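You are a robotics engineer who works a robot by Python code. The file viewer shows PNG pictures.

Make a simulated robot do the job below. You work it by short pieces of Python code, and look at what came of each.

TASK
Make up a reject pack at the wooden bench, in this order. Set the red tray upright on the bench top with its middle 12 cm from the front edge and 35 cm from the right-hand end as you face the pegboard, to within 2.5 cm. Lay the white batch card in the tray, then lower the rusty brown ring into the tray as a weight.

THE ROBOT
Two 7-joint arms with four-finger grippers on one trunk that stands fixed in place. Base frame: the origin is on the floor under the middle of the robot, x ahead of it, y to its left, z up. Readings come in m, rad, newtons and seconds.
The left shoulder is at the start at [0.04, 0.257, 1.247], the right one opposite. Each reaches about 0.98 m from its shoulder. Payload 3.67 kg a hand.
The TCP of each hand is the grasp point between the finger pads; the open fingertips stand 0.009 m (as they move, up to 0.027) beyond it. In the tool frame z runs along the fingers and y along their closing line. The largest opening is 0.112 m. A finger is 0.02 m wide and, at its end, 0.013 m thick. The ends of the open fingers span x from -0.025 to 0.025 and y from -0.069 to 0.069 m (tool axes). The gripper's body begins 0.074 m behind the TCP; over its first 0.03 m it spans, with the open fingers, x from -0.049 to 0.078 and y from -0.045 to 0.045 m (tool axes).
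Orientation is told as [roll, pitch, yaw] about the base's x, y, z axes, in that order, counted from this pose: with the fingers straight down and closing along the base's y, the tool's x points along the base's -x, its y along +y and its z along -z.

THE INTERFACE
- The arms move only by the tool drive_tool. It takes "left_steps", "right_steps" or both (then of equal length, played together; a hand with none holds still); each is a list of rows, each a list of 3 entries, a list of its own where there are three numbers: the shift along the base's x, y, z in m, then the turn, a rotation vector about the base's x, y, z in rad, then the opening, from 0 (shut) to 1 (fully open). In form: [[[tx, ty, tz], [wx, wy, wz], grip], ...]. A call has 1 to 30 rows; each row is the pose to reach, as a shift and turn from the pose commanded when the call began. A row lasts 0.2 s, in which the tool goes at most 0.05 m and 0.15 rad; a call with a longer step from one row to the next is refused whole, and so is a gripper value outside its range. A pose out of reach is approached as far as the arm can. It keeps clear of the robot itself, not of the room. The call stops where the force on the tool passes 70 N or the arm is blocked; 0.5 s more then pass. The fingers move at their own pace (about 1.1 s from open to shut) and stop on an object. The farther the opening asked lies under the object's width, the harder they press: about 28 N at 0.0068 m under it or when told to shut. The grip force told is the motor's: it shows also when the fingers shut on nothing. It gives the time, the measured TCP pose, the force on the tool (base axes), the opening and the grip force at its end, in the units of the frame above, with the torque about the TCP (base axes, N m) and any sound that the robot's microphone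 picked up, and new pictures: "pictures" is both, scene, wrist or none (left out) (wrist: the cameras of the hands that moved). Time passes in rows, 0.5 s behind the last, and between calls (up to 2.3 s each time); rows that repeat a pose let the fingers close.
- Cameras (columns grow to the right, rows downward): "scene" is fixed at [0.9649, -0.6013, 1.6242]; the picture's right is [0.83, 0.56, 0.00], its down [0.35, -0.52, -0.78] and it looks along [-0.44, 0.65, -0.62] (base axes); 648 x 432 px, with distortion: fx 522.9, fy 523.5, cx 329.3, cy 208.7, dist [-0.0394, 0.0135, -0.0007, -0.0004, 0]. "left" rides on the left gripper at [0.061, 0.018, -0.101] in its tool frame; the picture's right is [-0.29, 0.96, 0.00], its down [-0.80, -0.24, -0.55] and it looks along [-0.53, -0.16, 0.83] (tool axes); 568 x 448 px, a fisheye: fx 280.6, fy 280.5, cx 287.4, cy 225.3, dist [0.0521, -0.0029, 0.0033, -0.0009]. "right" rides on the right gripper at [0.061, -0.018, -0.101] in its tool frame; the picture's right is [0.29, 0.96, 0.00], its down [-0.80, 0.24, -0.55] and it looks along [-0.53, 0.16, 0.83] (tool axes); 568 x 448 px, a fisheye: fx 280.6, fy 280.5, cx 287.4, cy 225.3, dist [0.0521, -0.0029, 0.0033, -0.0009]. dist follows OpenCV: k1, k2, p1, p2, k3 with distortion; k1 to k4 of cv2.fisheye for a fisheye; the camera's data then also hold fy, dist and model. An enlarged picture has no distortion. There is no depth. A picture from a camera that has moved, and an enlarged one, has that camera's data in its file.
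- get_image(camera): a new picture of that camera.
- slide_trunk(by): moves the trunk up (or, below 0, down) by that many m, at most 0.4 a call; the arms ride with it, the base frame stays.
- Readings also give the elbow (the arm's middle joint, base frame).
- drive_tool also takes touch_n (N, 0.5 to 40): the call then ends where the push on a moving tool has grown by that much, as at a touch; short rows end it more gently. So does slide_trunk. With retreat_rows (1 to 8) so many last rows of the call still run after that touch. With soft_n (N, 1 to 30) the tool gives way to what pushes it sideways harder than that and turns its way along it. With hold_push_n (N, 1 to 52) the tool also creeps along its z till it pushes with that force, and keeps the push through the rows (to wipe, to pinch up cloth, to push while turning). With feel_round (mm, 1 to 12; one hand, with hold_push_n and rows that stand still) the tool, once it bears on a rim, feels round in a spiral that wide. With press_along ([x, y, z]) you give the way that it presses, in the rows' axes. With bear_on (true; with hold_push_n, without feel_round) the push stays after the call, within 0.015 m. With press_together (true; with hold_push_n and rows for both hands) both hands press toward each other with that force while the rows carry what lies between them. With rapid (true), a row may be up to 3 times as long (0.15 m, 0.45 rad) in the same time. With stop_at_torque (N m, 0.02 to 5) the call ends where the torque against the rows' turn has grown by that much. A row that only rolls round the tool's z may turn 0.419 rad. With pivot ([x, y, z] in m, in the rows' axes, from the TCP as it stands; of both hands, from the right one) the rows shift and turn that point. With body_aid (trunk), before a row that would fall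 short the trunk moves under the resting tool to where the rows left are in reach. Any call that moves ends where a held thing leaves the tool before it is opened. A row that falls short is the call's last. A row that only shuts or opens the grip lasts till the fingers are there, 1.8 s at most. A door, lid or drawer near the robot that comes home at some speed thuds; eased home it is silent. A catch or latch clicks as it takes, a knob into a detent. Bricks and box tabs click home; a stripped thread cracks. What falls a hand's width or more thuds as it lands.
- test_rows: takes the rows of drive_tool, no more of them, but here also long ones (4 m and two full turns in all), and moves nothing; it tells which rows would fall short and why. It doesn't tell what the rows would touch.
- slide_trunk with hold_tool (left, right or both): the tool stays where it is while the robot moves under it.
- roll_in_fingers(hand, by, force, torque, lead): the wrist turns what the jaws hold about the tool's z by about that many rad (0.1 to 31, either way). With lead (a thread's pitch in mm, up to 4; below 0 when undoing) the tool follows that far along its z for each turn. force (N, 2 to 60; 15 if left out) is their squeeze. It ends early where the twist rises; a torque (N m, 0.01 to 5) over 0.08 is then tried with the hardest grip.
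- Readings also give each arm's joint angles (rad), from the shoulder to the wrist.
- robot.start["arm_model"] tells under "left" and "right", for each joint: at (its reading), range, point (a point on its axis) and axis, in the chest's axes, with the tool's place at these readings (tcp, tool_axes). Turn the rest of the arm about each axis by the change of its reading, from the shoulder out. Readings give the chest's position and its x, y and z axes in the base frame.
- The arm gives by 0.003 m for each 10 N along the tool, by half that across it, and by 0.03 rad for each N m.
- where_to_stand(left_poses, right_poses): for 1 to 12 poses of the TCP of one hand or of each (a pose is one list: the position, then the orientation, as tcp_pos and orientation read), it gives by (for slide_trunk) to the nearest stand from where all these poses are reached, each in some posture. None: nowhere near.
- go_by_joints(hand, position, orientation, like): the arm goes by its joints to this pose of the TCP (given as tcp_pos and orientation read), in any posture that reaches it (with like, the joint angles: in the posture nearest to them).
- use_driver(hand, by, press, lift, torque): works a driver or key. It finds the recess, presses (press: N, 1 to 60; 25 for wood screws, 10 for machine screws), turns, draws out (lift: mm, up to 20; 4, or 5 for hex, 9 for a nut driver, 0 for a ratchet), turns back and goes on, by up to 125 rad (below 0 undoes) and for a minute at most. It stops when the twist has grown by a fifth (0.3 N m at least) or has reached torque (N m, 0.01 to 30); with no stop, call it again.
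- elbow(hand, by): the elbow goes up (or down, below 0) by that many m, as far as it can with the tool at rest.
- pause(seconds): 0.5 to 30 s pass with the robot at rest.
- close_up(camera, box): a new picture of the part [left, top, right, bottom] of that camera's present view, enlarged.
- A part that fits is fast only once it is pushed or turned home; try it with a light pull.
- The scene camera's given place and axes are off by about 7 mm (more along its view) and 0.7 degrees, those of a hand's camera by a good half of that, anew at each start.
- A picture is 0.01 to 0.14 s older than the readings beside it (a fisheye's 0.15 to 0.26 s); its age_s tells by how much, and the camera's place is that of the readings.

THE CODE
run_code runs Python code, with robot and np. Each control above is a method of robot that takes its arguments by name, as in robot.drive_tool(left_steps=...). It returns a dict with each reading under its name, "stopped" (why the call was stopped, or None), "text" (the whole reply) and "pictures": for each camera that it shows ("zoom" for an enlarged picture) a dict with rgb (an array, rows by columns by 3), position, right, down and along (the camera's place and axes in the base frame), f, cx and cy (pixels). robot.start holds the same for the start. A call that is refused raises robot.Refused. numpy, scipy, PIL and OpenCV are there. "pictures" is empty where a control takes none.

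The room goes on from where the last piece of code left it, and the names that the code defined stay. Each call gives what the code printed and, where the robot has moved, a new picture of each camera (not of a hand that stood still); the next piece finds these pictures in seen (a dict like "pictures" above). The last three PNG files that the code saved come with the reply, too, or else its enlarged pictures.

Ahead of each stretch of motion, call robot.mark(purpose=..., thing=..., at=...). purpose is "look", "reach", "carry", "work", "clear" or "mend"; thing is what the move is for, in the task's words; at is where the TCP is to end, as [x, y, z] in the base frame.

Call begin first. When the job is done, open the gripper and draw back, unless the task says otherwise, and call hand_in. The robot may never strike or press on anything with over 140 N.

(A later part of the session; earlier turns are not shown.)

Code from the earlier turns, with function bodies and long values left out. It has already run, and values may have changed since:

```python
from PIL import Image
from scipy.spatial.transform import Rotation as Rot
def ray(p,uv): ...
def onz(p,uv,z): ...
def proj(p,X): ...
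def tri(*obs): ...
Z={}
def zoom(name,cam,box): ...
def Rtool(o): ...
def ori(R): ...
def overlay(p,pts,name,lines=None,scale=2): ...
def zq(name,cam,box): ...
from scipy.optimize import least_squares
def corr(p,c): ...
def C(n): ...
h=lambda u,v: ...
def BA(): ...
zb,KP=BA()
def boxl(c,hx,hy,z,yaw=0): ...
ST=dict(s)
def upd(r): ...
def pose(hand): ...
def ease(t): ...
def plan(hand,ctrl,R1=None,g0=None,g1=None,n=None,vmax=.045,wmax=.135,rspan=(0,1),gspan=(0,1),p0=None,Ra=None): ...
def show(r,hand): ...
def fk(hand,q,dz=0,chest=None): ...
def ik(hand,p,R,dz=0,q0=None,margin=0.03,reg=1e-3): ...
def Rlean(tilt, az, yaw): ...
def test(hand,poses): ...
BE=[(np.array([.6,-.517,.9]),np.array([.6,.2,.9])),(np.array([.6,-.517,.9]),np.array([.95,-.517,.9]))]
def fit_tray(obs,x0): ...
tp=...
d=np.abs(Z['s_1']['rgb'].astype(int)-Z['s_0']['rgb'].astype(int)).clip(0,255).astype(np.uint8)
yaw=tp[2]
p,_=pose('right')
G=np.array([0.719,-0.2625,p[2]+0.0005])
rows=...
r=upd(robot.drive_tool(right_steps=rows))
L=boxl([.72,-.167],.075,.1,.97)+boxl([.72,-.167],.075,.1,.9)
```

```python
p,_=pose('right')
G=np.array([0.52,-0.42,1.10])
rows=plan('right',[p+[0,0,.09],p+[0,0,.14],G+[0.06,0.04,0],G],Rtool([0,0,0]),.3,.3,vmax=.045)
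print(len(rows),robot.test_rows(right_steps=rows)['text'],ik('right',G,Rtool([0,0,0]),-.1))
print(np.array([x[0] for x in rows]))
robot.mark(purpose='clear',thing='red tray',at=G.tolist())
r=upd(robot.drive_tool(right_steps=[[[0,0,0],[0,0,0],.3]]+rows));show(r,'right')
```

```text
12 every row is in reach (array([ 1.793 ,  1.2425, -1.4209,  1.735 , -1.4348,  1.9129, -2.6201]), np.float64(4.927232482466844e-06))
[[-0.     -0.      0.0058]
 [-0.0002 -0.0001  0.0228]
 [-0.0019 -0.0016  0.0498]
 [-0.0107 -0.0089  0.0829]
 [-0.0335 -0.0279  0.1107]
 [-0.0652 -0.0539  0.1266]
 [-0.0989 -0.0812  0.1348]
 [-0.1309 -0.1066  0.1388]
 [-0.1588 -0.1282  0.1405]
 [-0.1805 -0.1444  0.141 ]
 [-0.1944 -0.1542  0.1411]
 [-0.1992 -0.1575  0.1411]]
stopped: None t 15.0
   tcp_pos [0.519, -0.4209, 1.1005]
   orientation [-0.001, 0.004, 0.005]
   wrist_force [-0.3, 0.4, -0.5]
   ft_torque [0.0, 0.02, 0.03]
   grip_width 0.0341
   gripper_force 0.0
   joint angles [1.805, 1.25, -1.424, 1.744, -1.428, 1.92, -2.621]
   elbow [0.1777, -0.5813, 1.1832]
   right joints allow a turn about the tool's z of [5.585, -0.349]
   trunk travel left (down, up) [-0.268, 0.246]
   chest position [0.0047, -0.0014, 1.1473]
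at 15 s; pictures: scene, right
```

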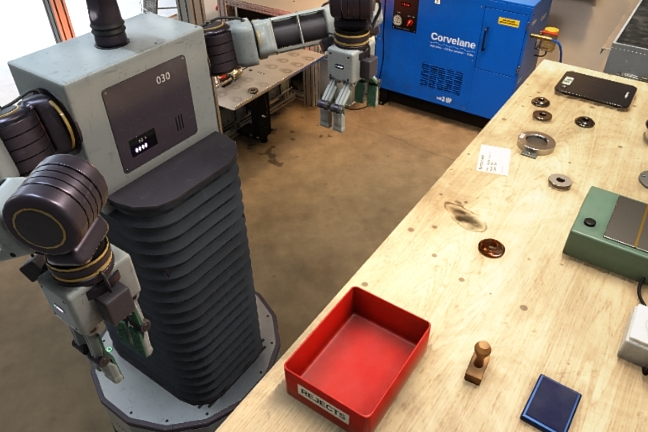

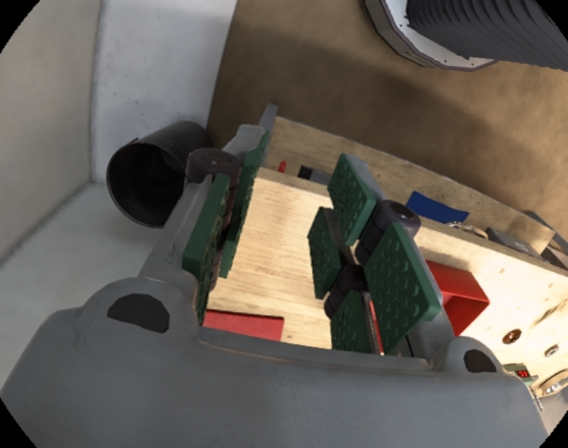

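```python
def Rp(down,az=0):
    # fingers point along azimuth az, 'down' rad below level; closing line in the vertical plane, tool +y up
    z=np.array([np.cos(down)*np.cos(az),np.cos(down)*np.sin(az),-np.sin(down)]);x=np.array([-np.sin(az),np.cos(az),0]);return np.c_[x,np.cross(z,x),z]
from scipy.spatial.transform import Slerp
def walk(hand,poses,dz=-.1,n=8):
    q=np.array(ST[hand+'_joint angles']);p0,Ra=pose(hand)
    for p,R in poses:
        sl=Slerp([0,1],Rot.from_matrix([Ra,R]));em=0
        for t in np.linspace(0,1,n+1)[1:]:
            q,e=ik(hand,p0+(np.array(p)-p0)*t,sl(t).as_matrix(),dz,q);em=max(e,em)
        print(np.array(p),q,round(em,4),'elbow',fk(hand,q,dz)[2][3]);p0,Ra=np.array(p),R
seq=[([0.694,0.56,0.96],Rp(np.pi/2,.2755)),([0.694,0.56,0.927],Rp(np.pi/2,.2755)),([0.623,0.56,0.927],Rp(np.pi/2,0)),([0.58,0.56,0.97],Rp(1.2,0)),([0.51,0.56,0.9],Rp(0,0)),([0.565,0.56,0.9],Rp(0,0)),([0.56,0.53,1.0],Rp(0.1,0)),([0.66,-0.155,1.06],Rp(.95,0)),([0.69,-0.155,0.97],Rp(.95,0))]
walk('left',seq)
print(test('left',seq))
zq('s_card2','scene',[440,122,548,194])
cq=[np.r_[KP[k],.9] for k in('c1','c2','c3','c4')]
overlay(C('s_card2'),cq,'a')
```

```text
[0.694 0.56  0.96 ] [ 1.5459  0.8322 -1.3899  0.7568  1.4405 -1.6698 -1.3788] 0.0 elbow [0.3002 0.4949 1.1463]
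[0.694 0.56  0.927] [ 1.496   0.8369 -1.393   0.7643  1.4476 -1.619  -1.3754] 0.0 elbow [0.2987 0.4961 1.1333]
[0.623 0.56  0.927] [ 1.449   1.1147 -1.3852  1.1972  1.4929 -1.6221 -1.4953] 0.0 elbow [0.2227 0.558  1.1306]
[0.58 0.56 0.97] [ 1.416   1.4827 -1.3374  1.6754  1.4938 -1.287  -1.3726] 0.0 elbow [0.1027 0.6038 1.1447]
[0.51 0.56 0.9 ] [ 2.0833  2.0891 -2.5356  1.9951  1.4252  0.3537 -1.8643] 0.0001 elbow [-0.0846  0.5709  1.0462]
[0.565 0.56  0.9  ] [ 1.9799  1.7844 -2.5356  1.8856  1.7155  0.5418 -1.9435] 0.0 elbow [-0.0012  0.6038  1.1   ]
[0.56 0.53 1.  ] [ 1.6888  1.8955 -1.9919  2.1238  2.4646  0.2927 -2.6188] 0.0 elbow [-0.0419  0.599   1.1239]
[ 0.66  -0.155  1.06 ] [-1.1026  2.5356  0.9703  1.8529  2.8323  0.0745 -1.8361] 0.2192 elbow [0.3196 0.4346 1.2679]
[ 0.69  -0.155  0.97 ] [-1.1219  2.5356  0.8795  1.8622  2.8323  0.1199 -1.8671] 0.2245 elbow [0.322  0.436  1.2599]
left hand would fall short: row 5, 8, 9 (row 5: joint 3 at its end (1 is at the shoulder); short by 0.005 m and 0.052 rad; another posture of the arm reaches the last pose; with body_aid the robot looks for a place from which the rows are in reach)
at 15 s; pictures: scene, a.png
```

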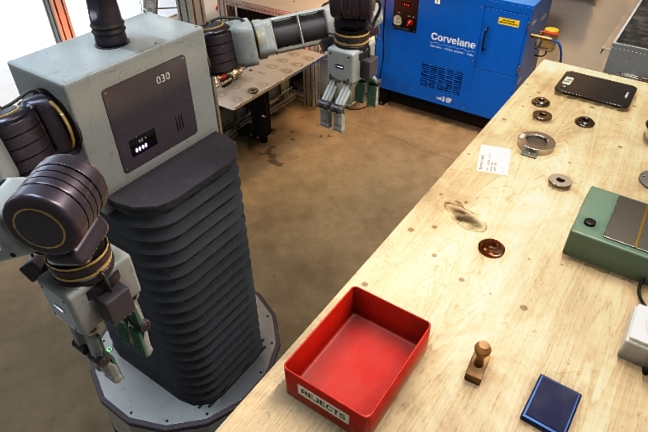

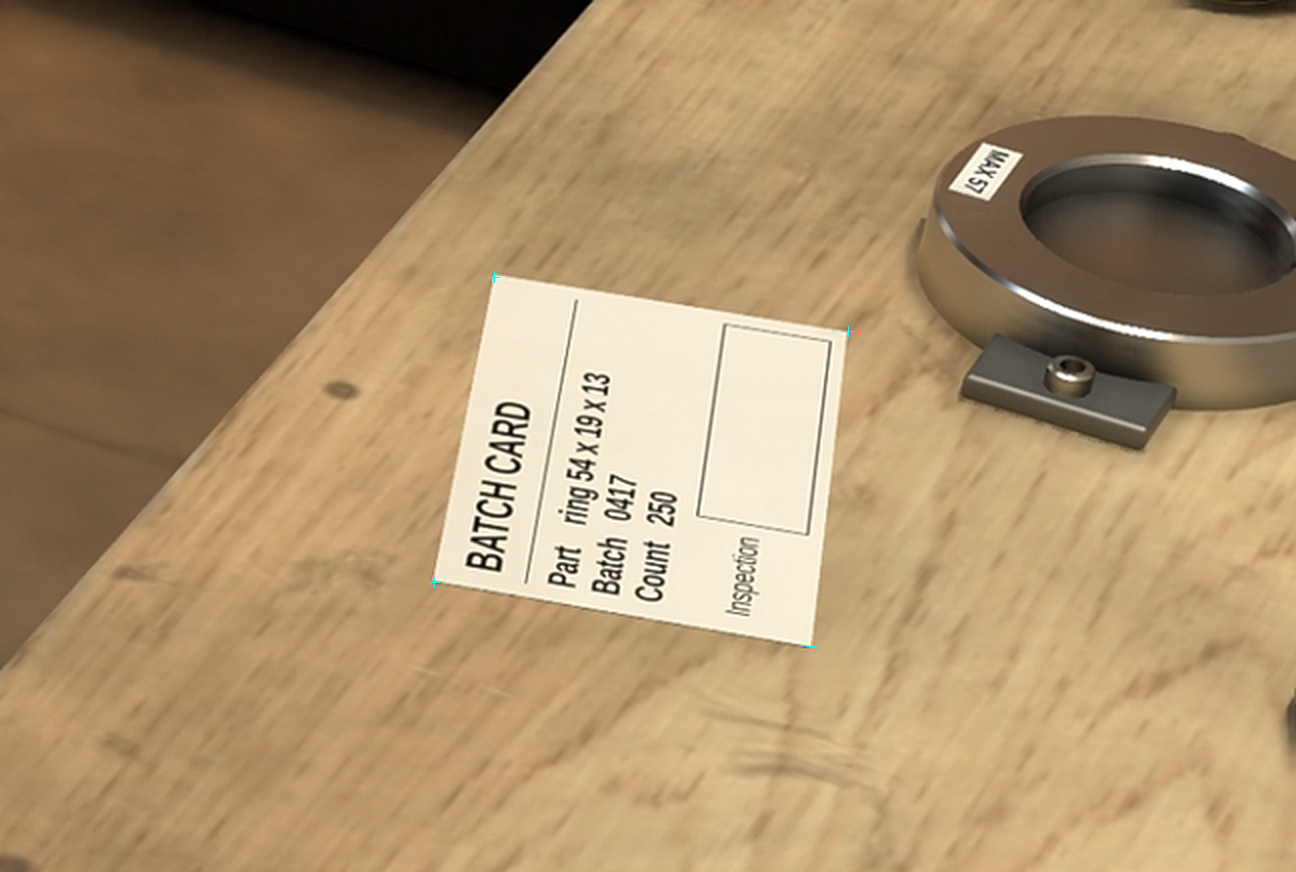

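```python
def mkseq(az,y=0.56,dz=0,azl=None):
    azl=az if azl is None else azl
    d=np.array([np.cos(az),np.sin(az),0]);g=np.array([0.565,y,0.9])
    sq=[([0.694,0.56,0.96],Rp(np.pi/2,.2755)),([0.694,0.56,0.927],Rp(np.pi/2,.2755)),([0.623,y,0.927],Rp(np.pi/2,0)),([0.58,y,0.97],Rp(1.2,az*.5)),(g-.045*d,Rp(0,az)),(g,Rp(0,az)),([0.58,y-.05,1.0],Rp(0.3,az)),([0.6,0.3,1.05],Rp(.8,az)),([0.66,-0.155,1.06],Rp(.95,azl)),([0.69,-0.155,0.97],Rp(.95,azl))]
    return [(np.array(p)+[0,0,dz],R) for p,R in sq]
for az in(0,.15,.28):
    for y in (.56,.48):
        for dz in(0,.1):
            print(az,y,dz,test('left',mkseq(az,y,dz)))
walk('left',mkseq(.28));print();walk('left',mkseq(0,.48));print();walk('left',mkseq(0.15,.52),dz=-.2)
```

```text
0 0.56 0 left hand would fall short: row 5 (row 5: joint 3 at its end (1 is at the shoulder); short by 0.007 m and 0.087 rad; another posture of the arm reaches the last pose; with body_aid the robot looks for a place from which the rows are in reach)
0 0.56 0.1 every row is in reach
0 0.48 0 every row is in reach
0 0.48 0.1 every row is in reach
0.15 0.56 0 every row is in reach
0.15 0.56 0.1 every row is in reach
0.15 0.48 0 every row is in reach
0.15 0.48 0.1 every row is in reach
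0.28 0.56 0 every row is in reach
0.28 0.56 0.1 every row is in reach
0.28 0.48 0 every row is in reach
0.28 0.48 0.1 every row is in reach
[0.694 0.56  0.96 ] [ 1.5459  0.8322 -1.3899  0.7568  1.4405 -1.6698 -1.3788] 0.0 elbow [0.3002 0.4949 1.1463]
[0.694 0.56  0.927] [ 1.496   0.8369 -1.393   0.7643  1.4476 -1.619  -1.3754] 0.0 elbow [0.2987 0.4961 1.1333]
[0.623 0.56  0.927] [ 1.449   1.1147 -1.3852  1.1972  1.4929 -1.6221 -1.4953] 0.0 elbow [0.2227 0.558  1.1306]
[0.58 0.56 0.97] [ 1.4214  1.4766 -1.3427  1.6965  1.4347 -1.3043 -1.2003] 0.0 elbow [0.1048 0.6034 1.1446]
[0.5218 0.5476 0.9   ] [ 1.5361  1.749  -2.2191  2.1019 -0.9185 -0.9088  0.7659] 0.0 elbow [0.0025 0.6069 1.1286]
[0.565 0.56  0.9  ] [ 1.5602  1.6412 -2.2055  1.9871 -0.8601 -0.8882  0.7882] 0.0 elbow [0.0411 0.6089 1.1277]
[0.58 0.51 1.  ] [ 1.6419  1.7333 -1.8571  2.2104  0.1223 -0.7596 -0.0749] 0.0 elbow [0.0145 0.6083 1.1359]
[0.6  0.3  1.05] [ 1.8081  1.1773 -1.6658  2.1501  0.9771 -1.3911 -0.2698] 0.0 elbow [0.2006 0.5687 1.1826]
[ 0.66  -0.155  1.06 ] [ 1.7668 -0.1373 -1.5844  1.1006  1.1422 -1.5842 -0.0703] 0.0 elbow [0.3772 0.1763 1.2134]
[ 0.69  -0.155  0.97 ] [ 1.6451 -0.1746 -1.6727  0.9995  1.0742 -1.4526 -0.068 ] 0.0 elbow [0.3798 0.1637 1.1689]

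[0.694 0.56  0.96 ] [ 1.5459  0.8322 -1.3899  0.7568  1.4405 -1.6698 -1.3788] 0.0 elbow [0.3002 0.4949 1.1463]
[0.694 0.56  0.927] [ 1.496   0.8369 -1.393   0.7643  1.4476 -1.619  -1.3754] 0.0 elbow [0.2987 0.4961 1.1333]
[0.623 0.48  0.927] [ 1.4412  1.0909 -1.3851  1.364   1.4977 -1.6276 -1.3054] 0.0 elbow [0.2296 0.5535 1.1283]
[0.58 0.48 0.97] [ 1.4173  1.4348 -1.3356  1.8246  1.4295 -1.3135 -1.1711] 0.0 elbow [0.1191 0.6004 1.1423]
[0.52 0.48 0.9 ] [ 1.9082  1.8704 -2.5356  2.1336 -1.2499 -0.6212  0.8873] 0.0 elbow [-0.0324  0.5977  1.0933]
[0.565 0.48  0.9  ] [ 1.8995  1.6773 -2.5354  2.0387 -1.139  -0.7061  0.9177] 0.0 elbow [0.0307 0.6079 1.1156]
[0.58 0.43 1.  ] [ 1.7671  1.7352 -1.9816  2.2642  0.1722 -0.555  -0.2125] 0.0 elbow [0.0149 0.608  1.1287]
[0.6  0.3  1.05] [ 1.9203  1.2835 -1.7833  2.1617  1.095  -1.1444 -0.5746] 0.0 elbow [0.1644 0.5845 1.185 ]
[ 0.66  -0.155  1.06 ] [ 1.8342 -0.024  -1.6651  1.2497  1.2533 -1.3835 -0.2502] 0.0 elbow [0.3792 0.2158 1.2353]
[ 0.69  -0.155  0.97 ] [ 1.7127 -0.061  -1.7543  1.1604  1.1735 -1.2591 -0.2416] 0.0 elbow [0.3861 0.2033 1.1904]

[0.694 0.56  0.96 ] [ 1.7954  0.7653 -1.63    0.6372  1.589  -1.7583 -1.4265] 0.0 elbow [0.3093 0.4766 1.1065]
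[0.694 0.56  0.927] [ 1.7487  0.7996 -1.6305  0.6952  1.5977 -1.7095 -1.4016] 0.0 elbow [0.3042 0.4859 1.0925]
[0.623 0.52  0.927] [ 1.7739  1.0857 -1.6159  1.2476  1.6179 -1.7285 -1.4074] 0.0 elbow [0.2288 0.5523 1.0843]
[0.58 0.52 0.97] [ 1.8249  1.4159 -1.5482  1.7097  1.5142 -1.4904 -1.2038] 0.0 elbow [0.1232 0.5987 1.0693]
[0.5205 0.5133 0.9   ] [ 2.3745  2.3071 -2.5237  2.2832 -0.2379 -0.3627 -0.351 ] 0.0 elbow [-0.0951  0.5295  0.8687]
[0.565 0.52  0.9  ] [ 2.2957  2.0085 -2.5356  2.1702 -0.5293 -0.4718  0.1477] 0.0 elbow [-0.0413  0.5826  0.9393]
[0.58 0.47 1.  ] [ 2.0827  1.772  -1.9892  2.2712  0.5601 -0.7874 -0.5198] 0.0 elbow [0.0105 0.6067 1.0152]
[0.6  0.3  1.05] [ 2.193   1.1666 -1.8401  2.0768  1.2561 -1.3377 -0.4874] 0.0 elbow [0.1806 0.5673 1.1372]
[ 0.66  -0.155  1.06 ] [ 2.0365 -0.128  -1.7047  1.052   1.4652 -1.4794 -0.2481] 0.0 elbow [0.3497 0.1798 1.1977]
[ 0.69  -0.155  0.97 ] [ 1.9145 -0.1443 -1.7919  1.0346  1.3948 -1.364  -0.2111] 0.0 elbow [0.3655 0.1747 1.1559]
at 15 s; pictures: scene
```

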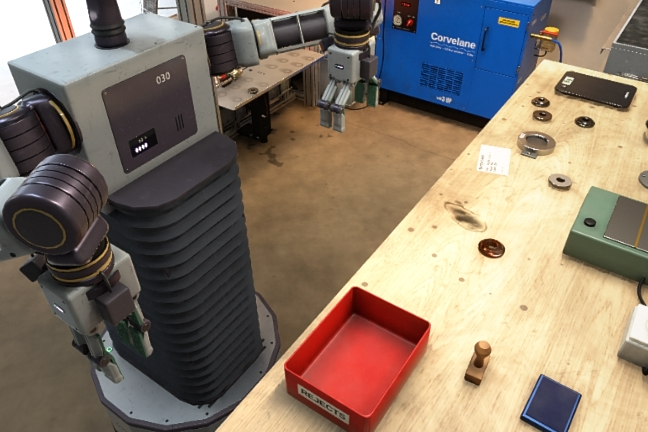

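```python
G=np.array([0.694,0.56,0.942])
robot.mark(purpose='reach',thing='white batch card',at=[0.694,0.56,0.927])
rows=plan('left',[(0.62,0.44,1.11),G+[0,0,.1],G],Rp(np.pi/2,.2755),1,0,rspan=(0,.9),gspan=(0,.7),vmax=.048,wmax=.145)
print(len(rows),robot.test_rows(left_steps=rows)['text'])
r=upd(robot.drive_tool(left_steps=rows));show(r,'left')
zq('s_card3','scene',[440,112,548,184]);overlay(C('s_card3'),cq,'a')
zq('l_card3','left',[130,50,430,350]);overlay(C('l_card3'),cq,'b',[(np.array([.6,.3,.9]),np.array([.6,.7,.9]))])
```

```text
17 every row is in reach
stopped: None t 19.5
   tcp_pos [0.6927, 0.5605, 0.943]
   orientation [-0.001, 0.002, -1.292]
   wrist_force [0.9, 0.3, 0.3]
   ft_torque [-0.02, 0.0, 0.03]
   grip_width 0.0
   gripper_force 22.1
   joint angles [1.562, 0.873, -1.489, 0.817, 1.515, -1.621, -1.349]
   elbow [0.2913, 0.5027, 1.1519]
   left joints allow a turn about the tool's z of [1.571, -4.363]
   trunk travel left (down, up) [-0.268, 0.246]
   chest position [0.0056, -0.0008, 1.1491]
at 19 s; pictures: scene, left, a.png, b.png
```

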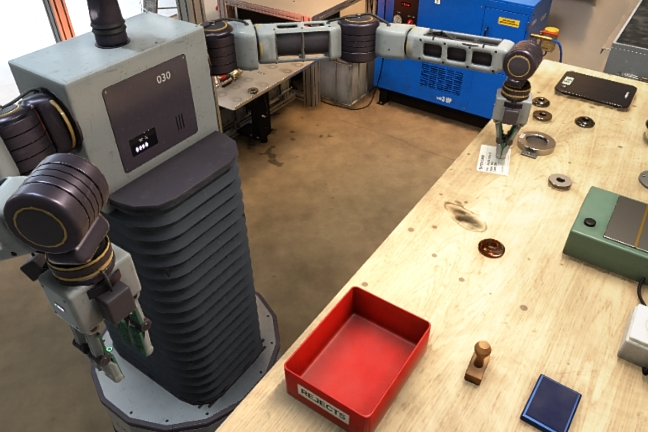

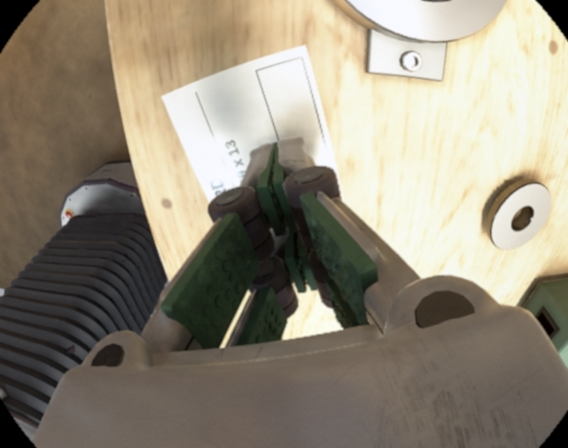

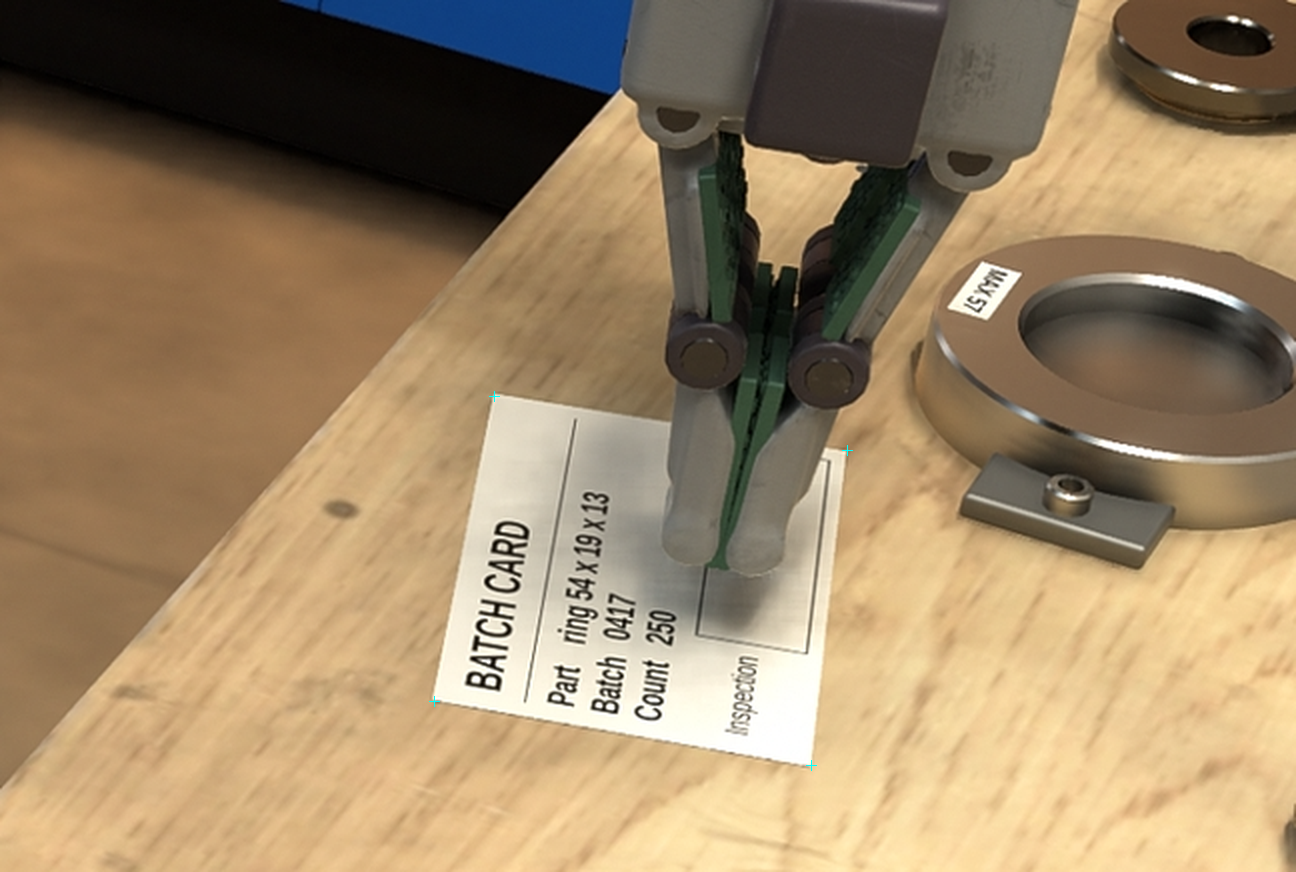

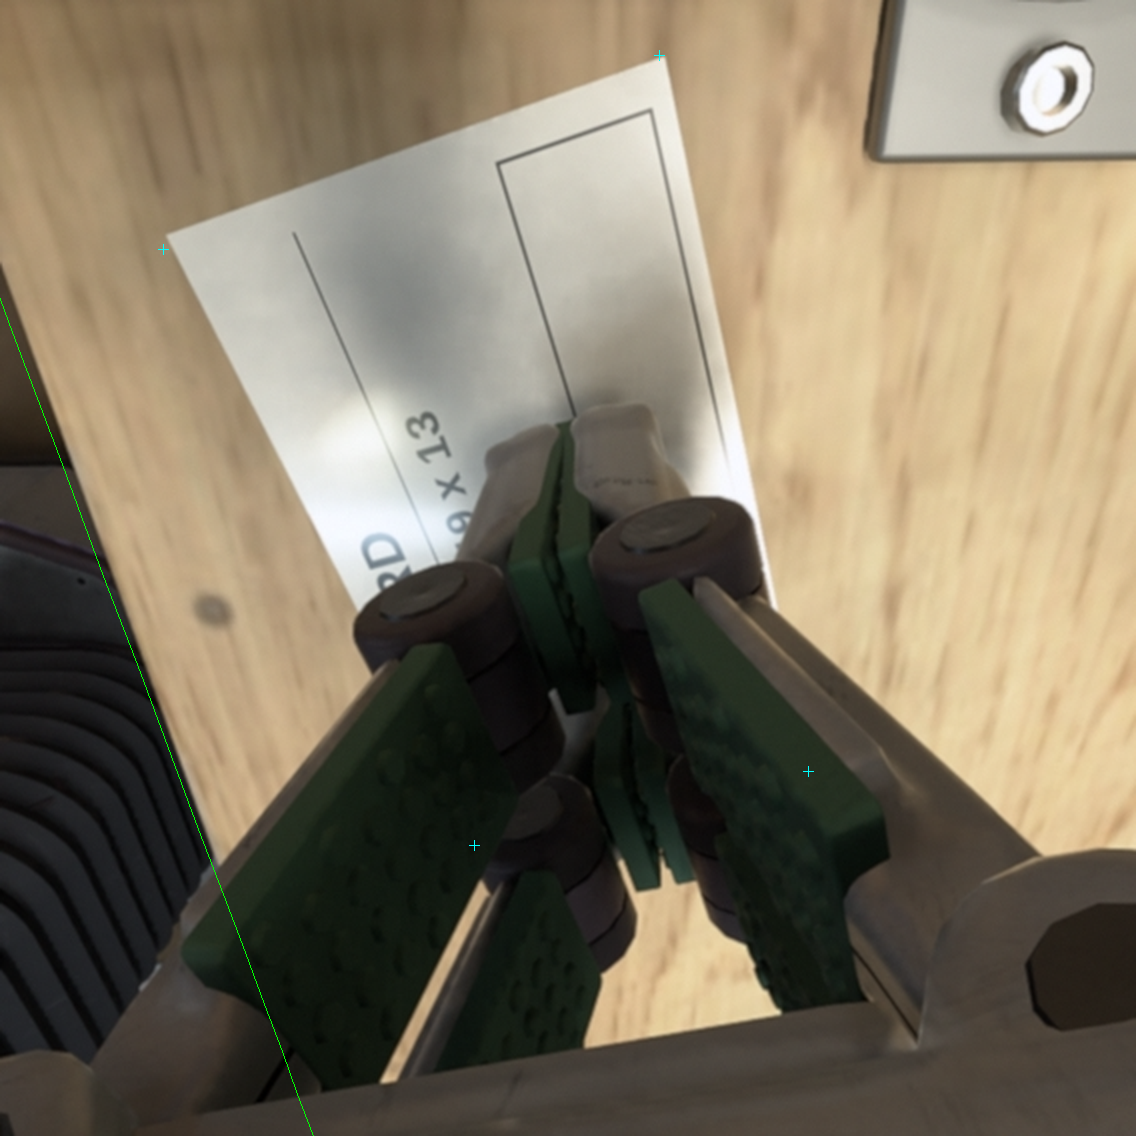

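```python
rows=[[[0,0,-0.003*(i+1)],[0,0,0],0] for i in range(4)]+[[[0,0,-0.012-0.002*(i+1)],[0,0,0],0] for i in range(6)]
r=upd(robot.drive_tool(left_steps=rows,touch_n=3));show(r,'left')
```

```text
stopped: stopped in row 9 (left hand): the force on the tool changed by as much as was asked; the commanded pose now lies on the row's line, as far along as the tool got t 21.9
   tcp_pos [0.6922, 0.561, 0.9248]
   orientation [-0.001, 0.0, -1.292]
   wrist_force [-0.1, 0.1, 0.4]
   ft_torque [-0.01, -0.02, -0.01]
   grip_width 0.0
   gripper_force 20.8
   joint angles [1.532, 0.874, -1.48, 0.819, 1.511, -1.595, -1.349]
   elbow [0.289, 0.5065, 1.1429]
   left joints allow a turn about the tool's z of [1.571, -4.363]
   trunk travel left (down, up) [-0.27, 0.244]
   chest position [0.0057, -0.0009, 1.1491]
   stopped in row 9 (left hand) the force on the tool changed by as much as was asked; the commanded pose now lies on the row's line, as far along as the tool got
at 22 s; pictures: scene, left
```

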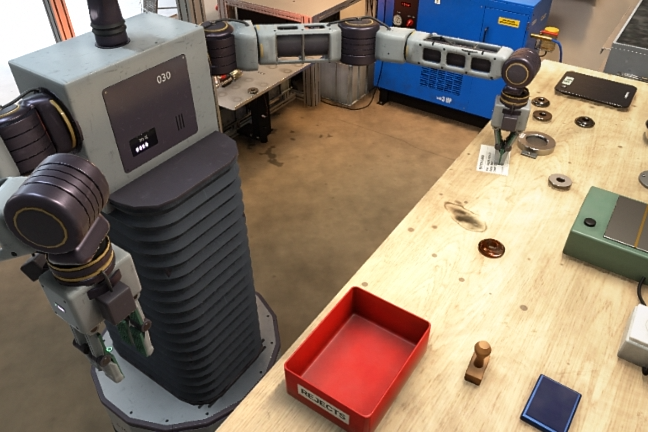

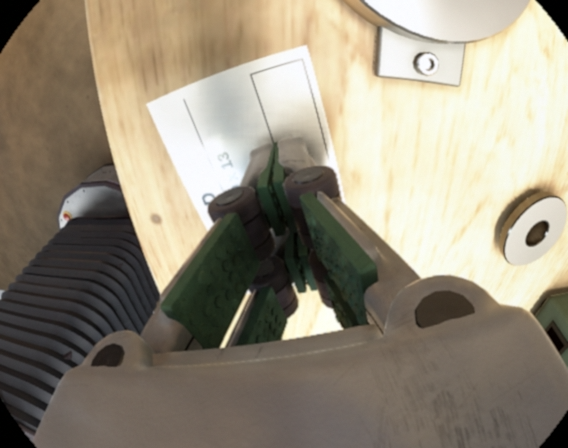

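```python
p,_=pose('left')
robot.mark(purpose='work',thing='white batch card',at=[0.621,0.525,0.924])
rows=plan('left',[(0.642,0.535,p[2])],Rp(np.pi/2,0),0,0,n=10)
r=upd(robot.drive_tool(left_steps=rows,hold_push_n=5));show(r,'left')
zq('s_card4','scene',[420,112,528,184]);overlay(C('s_card4'),cq,'a')
zq('l_card4','left',[110,20,410,320]);overlay(C('l_card4'),cq,'b',[(np.array([.6,.3,.9]),np.array([.6,.7,.9]))])
```

```text
stopped: None t 24.2
   tcp_pos [0.6426, 0.5334, 0.9247]
   orientation [0.002, 0.001, -1.574]
   wrist_force [2.2, 1.4, 5.6]
   ft_torque [0.02, -0.06, 0.0]
   grip_width 0.0
   gripper_force 20.8
   joint angles [1.497, 1.073, -1.456, 1.196, 1.518, -1.597, -1.454]
   elbow [0.2338, 0.5492, 1.1406]
   left joints allow a turn about the tool's z of [1.396, -4.363]
   trunk travel left (down, up) [-0.27, 0.244]
   chest position [0.0049, -0.0005, 1.1485]
at 24 s; pictures: scene, left, a.png, b.png
```

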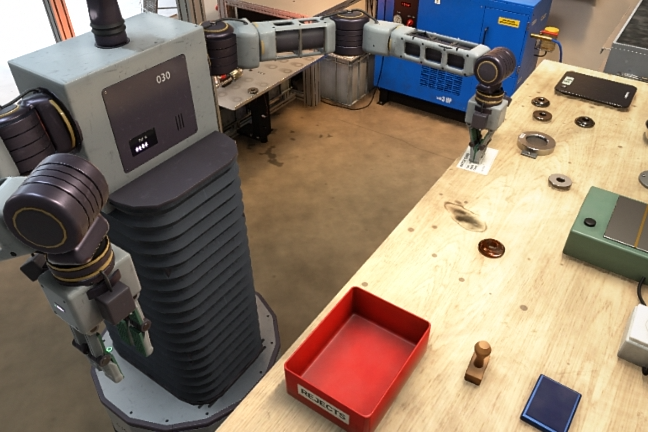

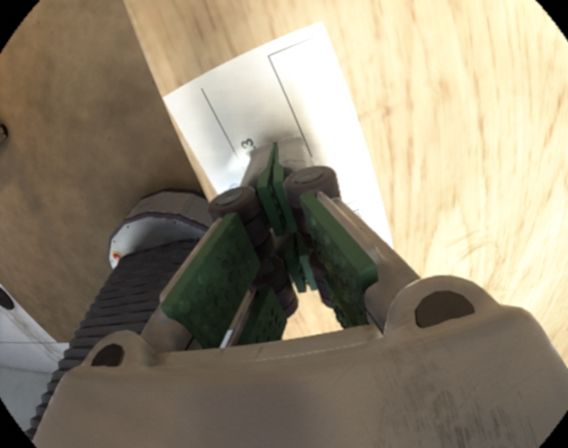

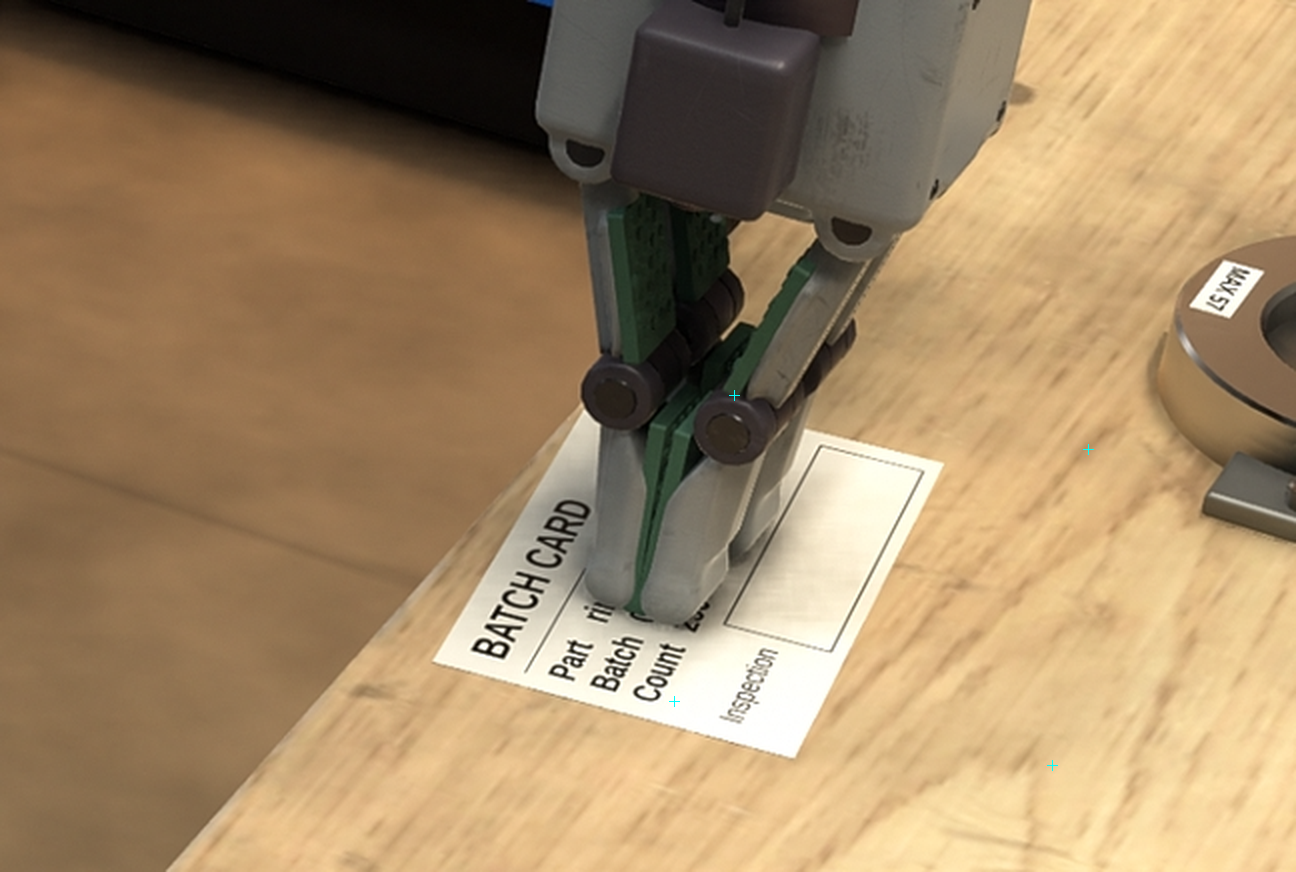

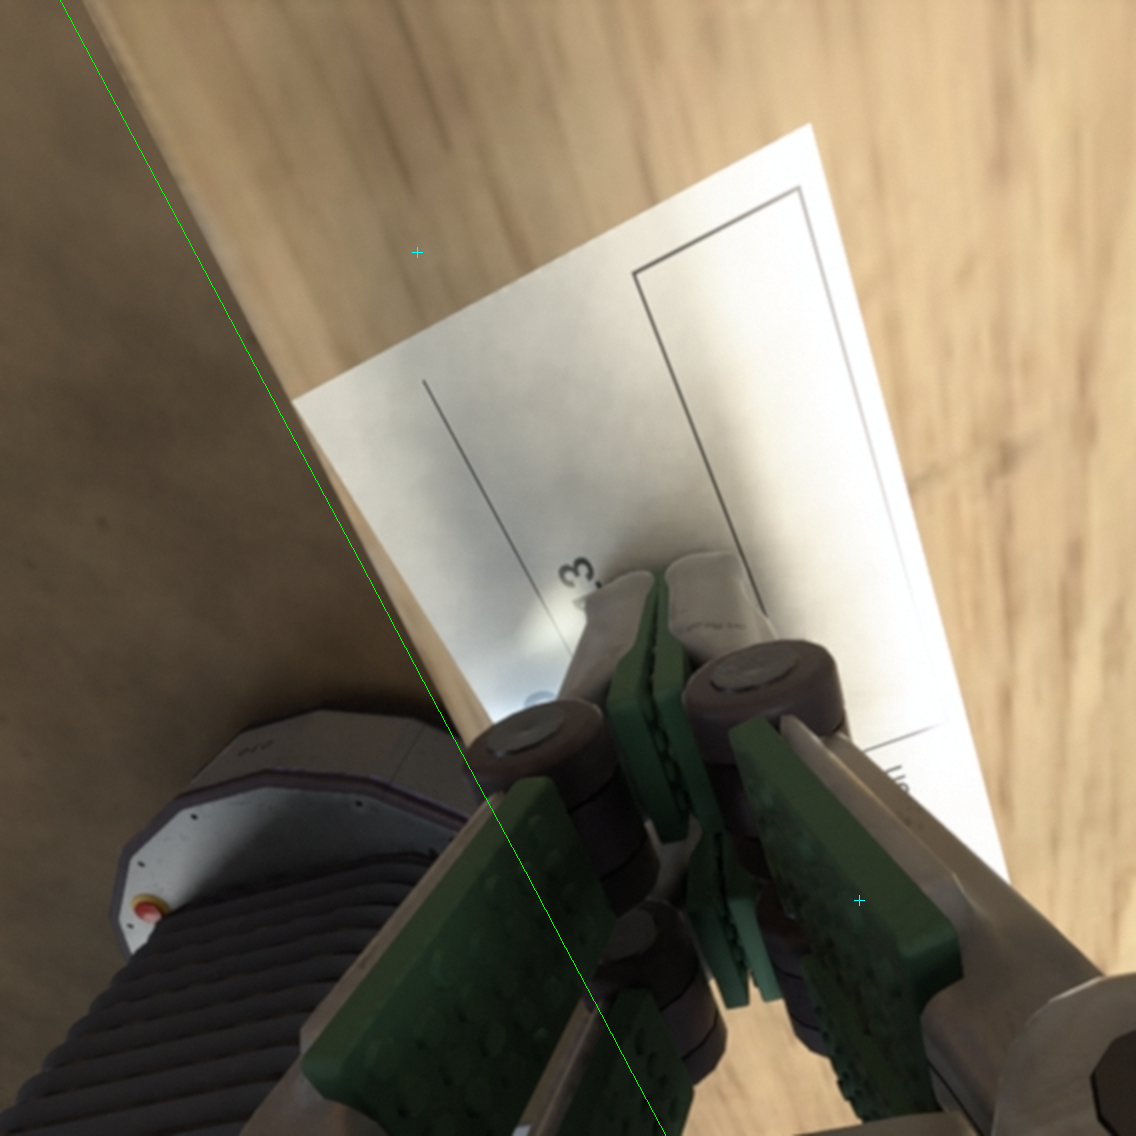

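```python
CL={'c1':(-.038,-.0635),'c2':(-.038,.0635),'c3':(.038,.0635),'c4':(.038,-.0635)}
def fit_card(obs,z=.9003):
    pts=[(k,onz(C(n),uv,z)[:2]) for n,k,uv in obs]
    def f(x):
        R=Rot.from_euler('z',x[2]).as_matrix()[:2,:2]
        return np.concatenate([x[:2]+R@CL[k]-p for k,p in pts])
    o=least_squares(f,np.r_[np.mean([p for k,p in pts],0),0]);print('card',o.x,'res',o.fun);return o.x
fit_card([('s_card4','c1',h(432,662)),('s_card4','c4',h(796,758)),('s_card4','c3',h(943,464))])
fit_card([('l_card4','c2',h(292,402)),('l_card4','c3',h(810,122))])
print(onz(C('l_card4'),[h(84,0),h(292,402),h(465,745)],.9),onz(C('s_card4'),[h(167,870),h(582,405)],.9))
```

```text
card [0.6448 0.5368 0.113 ] res [ 0.0002  0.0001 -0.0001 -0.0004 -0.0001  0.0003]
card [0.6466 0.5367 0.1067] res [-0.0004 -0.      0.0004  0.    ]
[[0.6025 0.6375 0.9   ]
 [0.6023 0.5958 0.9   ]
 [0.6013 0.5396 0.9   ]] [[0.5999 0.3711 0.9   ]
 [0.6005 0.5832 0.9   ]]
at 24 s; pictures: none, as the robot has not moved
```

```python
p,_=pose('left')
robot.mark(purpose='work',thing='white batch card',at=[0.611,0.525,0.924])
rows=plan('left',[(0.613,0.526,p[2])],Rp(np.pi/2,-0.06),0,0,n=7)
r=upd(robot.drive_tool(left_steps=rows,hold_push_n=5.5));show(r,'left')
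zq('s_card5','scene',[420,112,528,184]);overlay(C('s_card5'),None,'a')
zq('l_card5','left',[110,20,410,320]);overlay(C('l_card5'),None,'b',[(np.array([.6,.3,.9]),np.array([.6,.7,.9]))])
```

```text
stopped: None t 26.0
   tcp_pos [0.6111, 0.5272, 0.9256]
   orientation [0.0, -0.001, -1.633]
   wrist_force [2.4, -0.5, 4.5]
   ft_torque [0.01, -0.04, -0.03]
   grip_width 0.0
   gripper_force 21.2
   joint angles [1.478, 1.164, -1.443, 1.347, 1.527, -1.6, -1.452]
   elbow [0.2053, 0.5674, 1.1381]
   left joints allow a turn about the tool's z of [1.396, -4.363]
   trunk travel left (down, up) [-0.27, 0.244]
   chest position [0.0049, -0.0004, 1.1484]
at 26 s; pictures: scene, left, a.png, b.png
```

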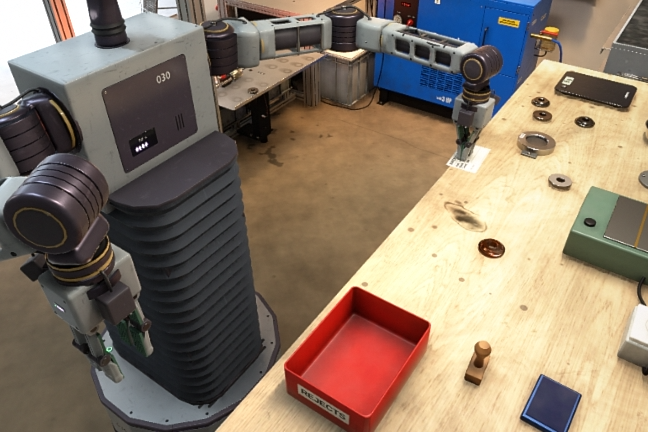

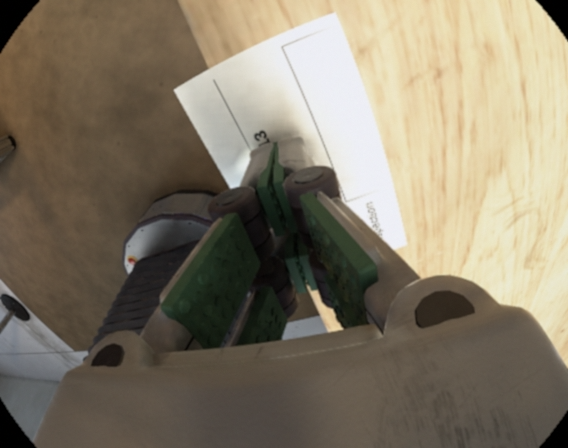

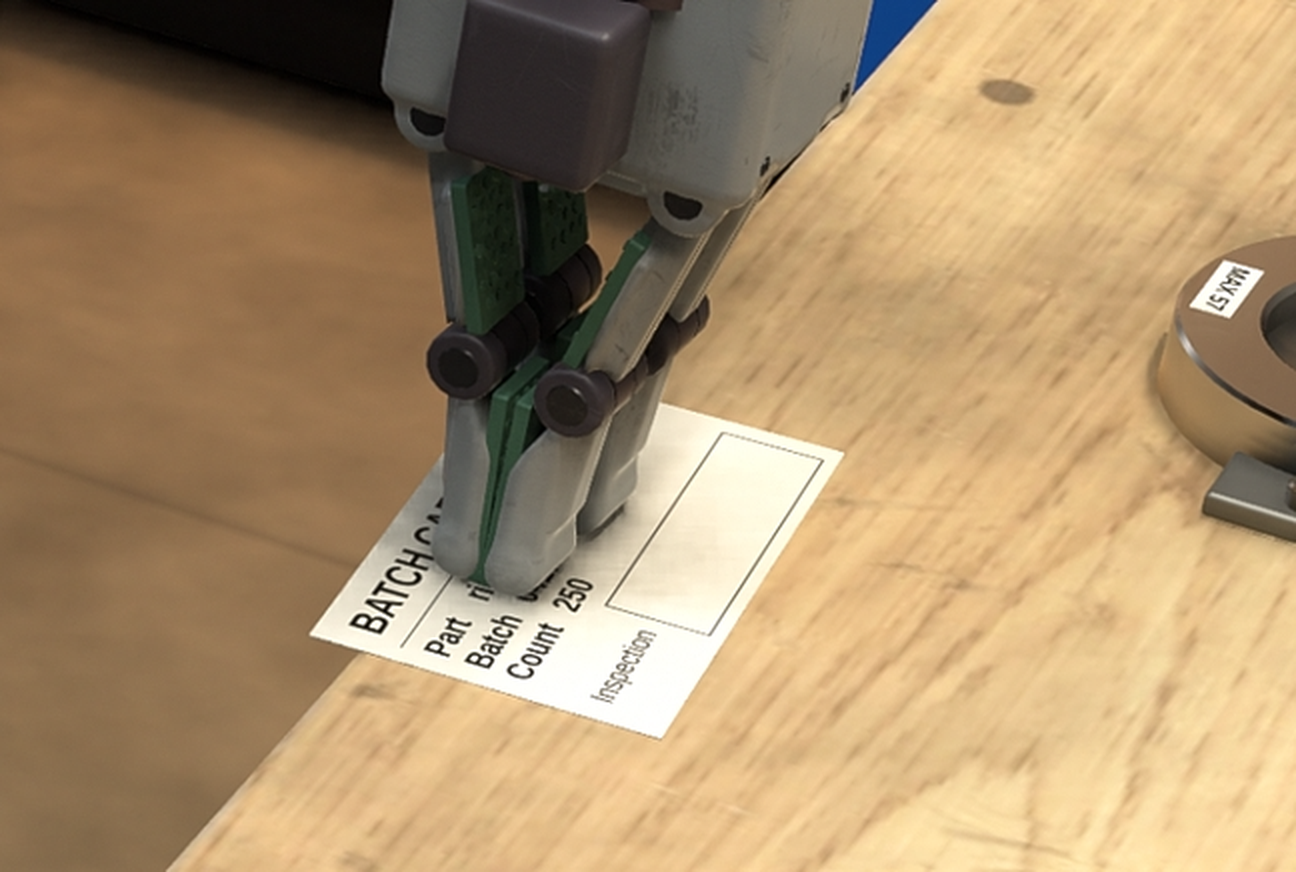

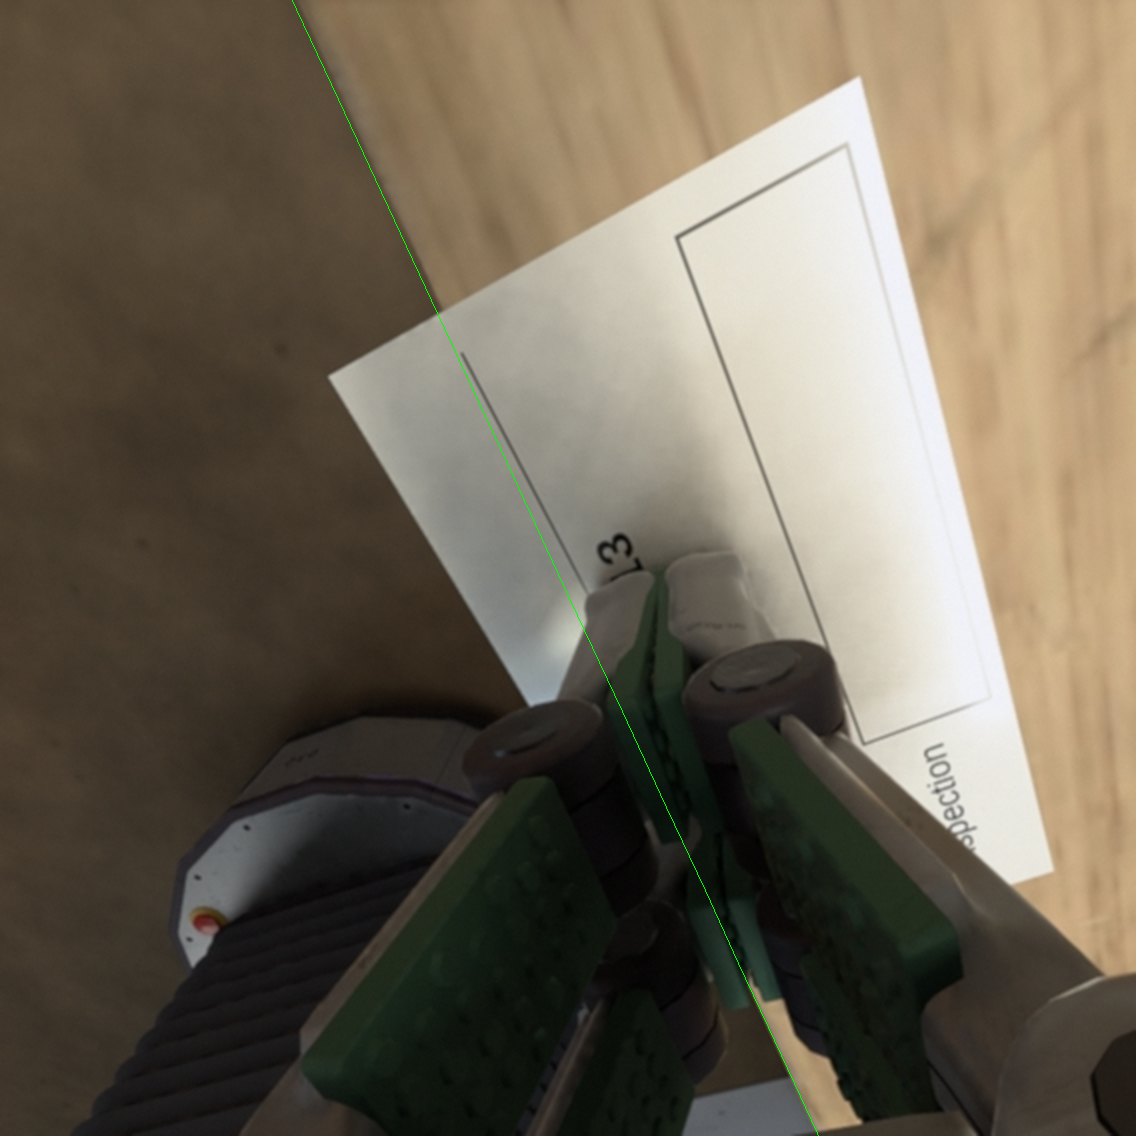

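```python
fit_card([('s_card5','c1',h(309,635)),('s_card5','c4',h(661,739)),('s_card5','c3',h(844,452))])
fit_card([('l_card5','c2',h(328,376)),('l_card5','c3',h(860,76)),('l_card5','c4',h(1054,870))])
print(onz(C('l_card5'),[h(302,0),h(444,312)],.9))
```

```text
card [0.6222 0.5303 0.068 ] res [ 0.      0.0001  0.      0.0002 -0.     -0.0002]
card [0.6237 0.5315 0.0637] res [-0.0005  0.0004  0.0002  0.0006  0.0003 -0.0011]
[[0.601  0.6243 0.9   ]
 [0.6009 0.5931 0.9   ]]
at 26 s; pictures: none, as the robot has not moved
```

```python
p,_=pose('left')
robot.mark(purpose='work',thing='white batch card',at=[0.604,0.527,0.925])
rows=plan('left',[p+[-.0075,0,0]],None,0,0,n=3)
r=upd(robot.drive_tool(left_steps=rows,hold_push_n=5));show(r,'left')
zq('s_card6','scene',[420,112,528,184]);overlay(C('s_card6'),None,'a')
zq('l_card6','left',[110,20,410,320]);overlay(C('l_card6'),None,'b',[(np.array([.6,.3,.9]),np.array([.6,.7,.9]))])
```

```text
stopped: None t 27.1
   tcp_pos [0.6045, 0.5261, 0.9264]
   orientation [0.0, -0.001, -1.633]
   wrist_force [0.8, -0.2, 4.8]
   ft_torque [0.03, -0.02, -0.01]
   grip_width 0.0
   gripper_force 20.1
   joint angles [1.475, 1.185, -1.44, 1.377, 1.529, -1.6, -1.443]
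   elbow [0.2021, 0.5693, 1.1384]
   left joints allow a turn about the tool's z of [1.571, -4.363]
   trunk travel left (down, up) [-0.27, 0.244]
   chest position [0.0049, -0.0005, 1.1484]
at 27 s; pictures: scene, left, a.png, b.png
```

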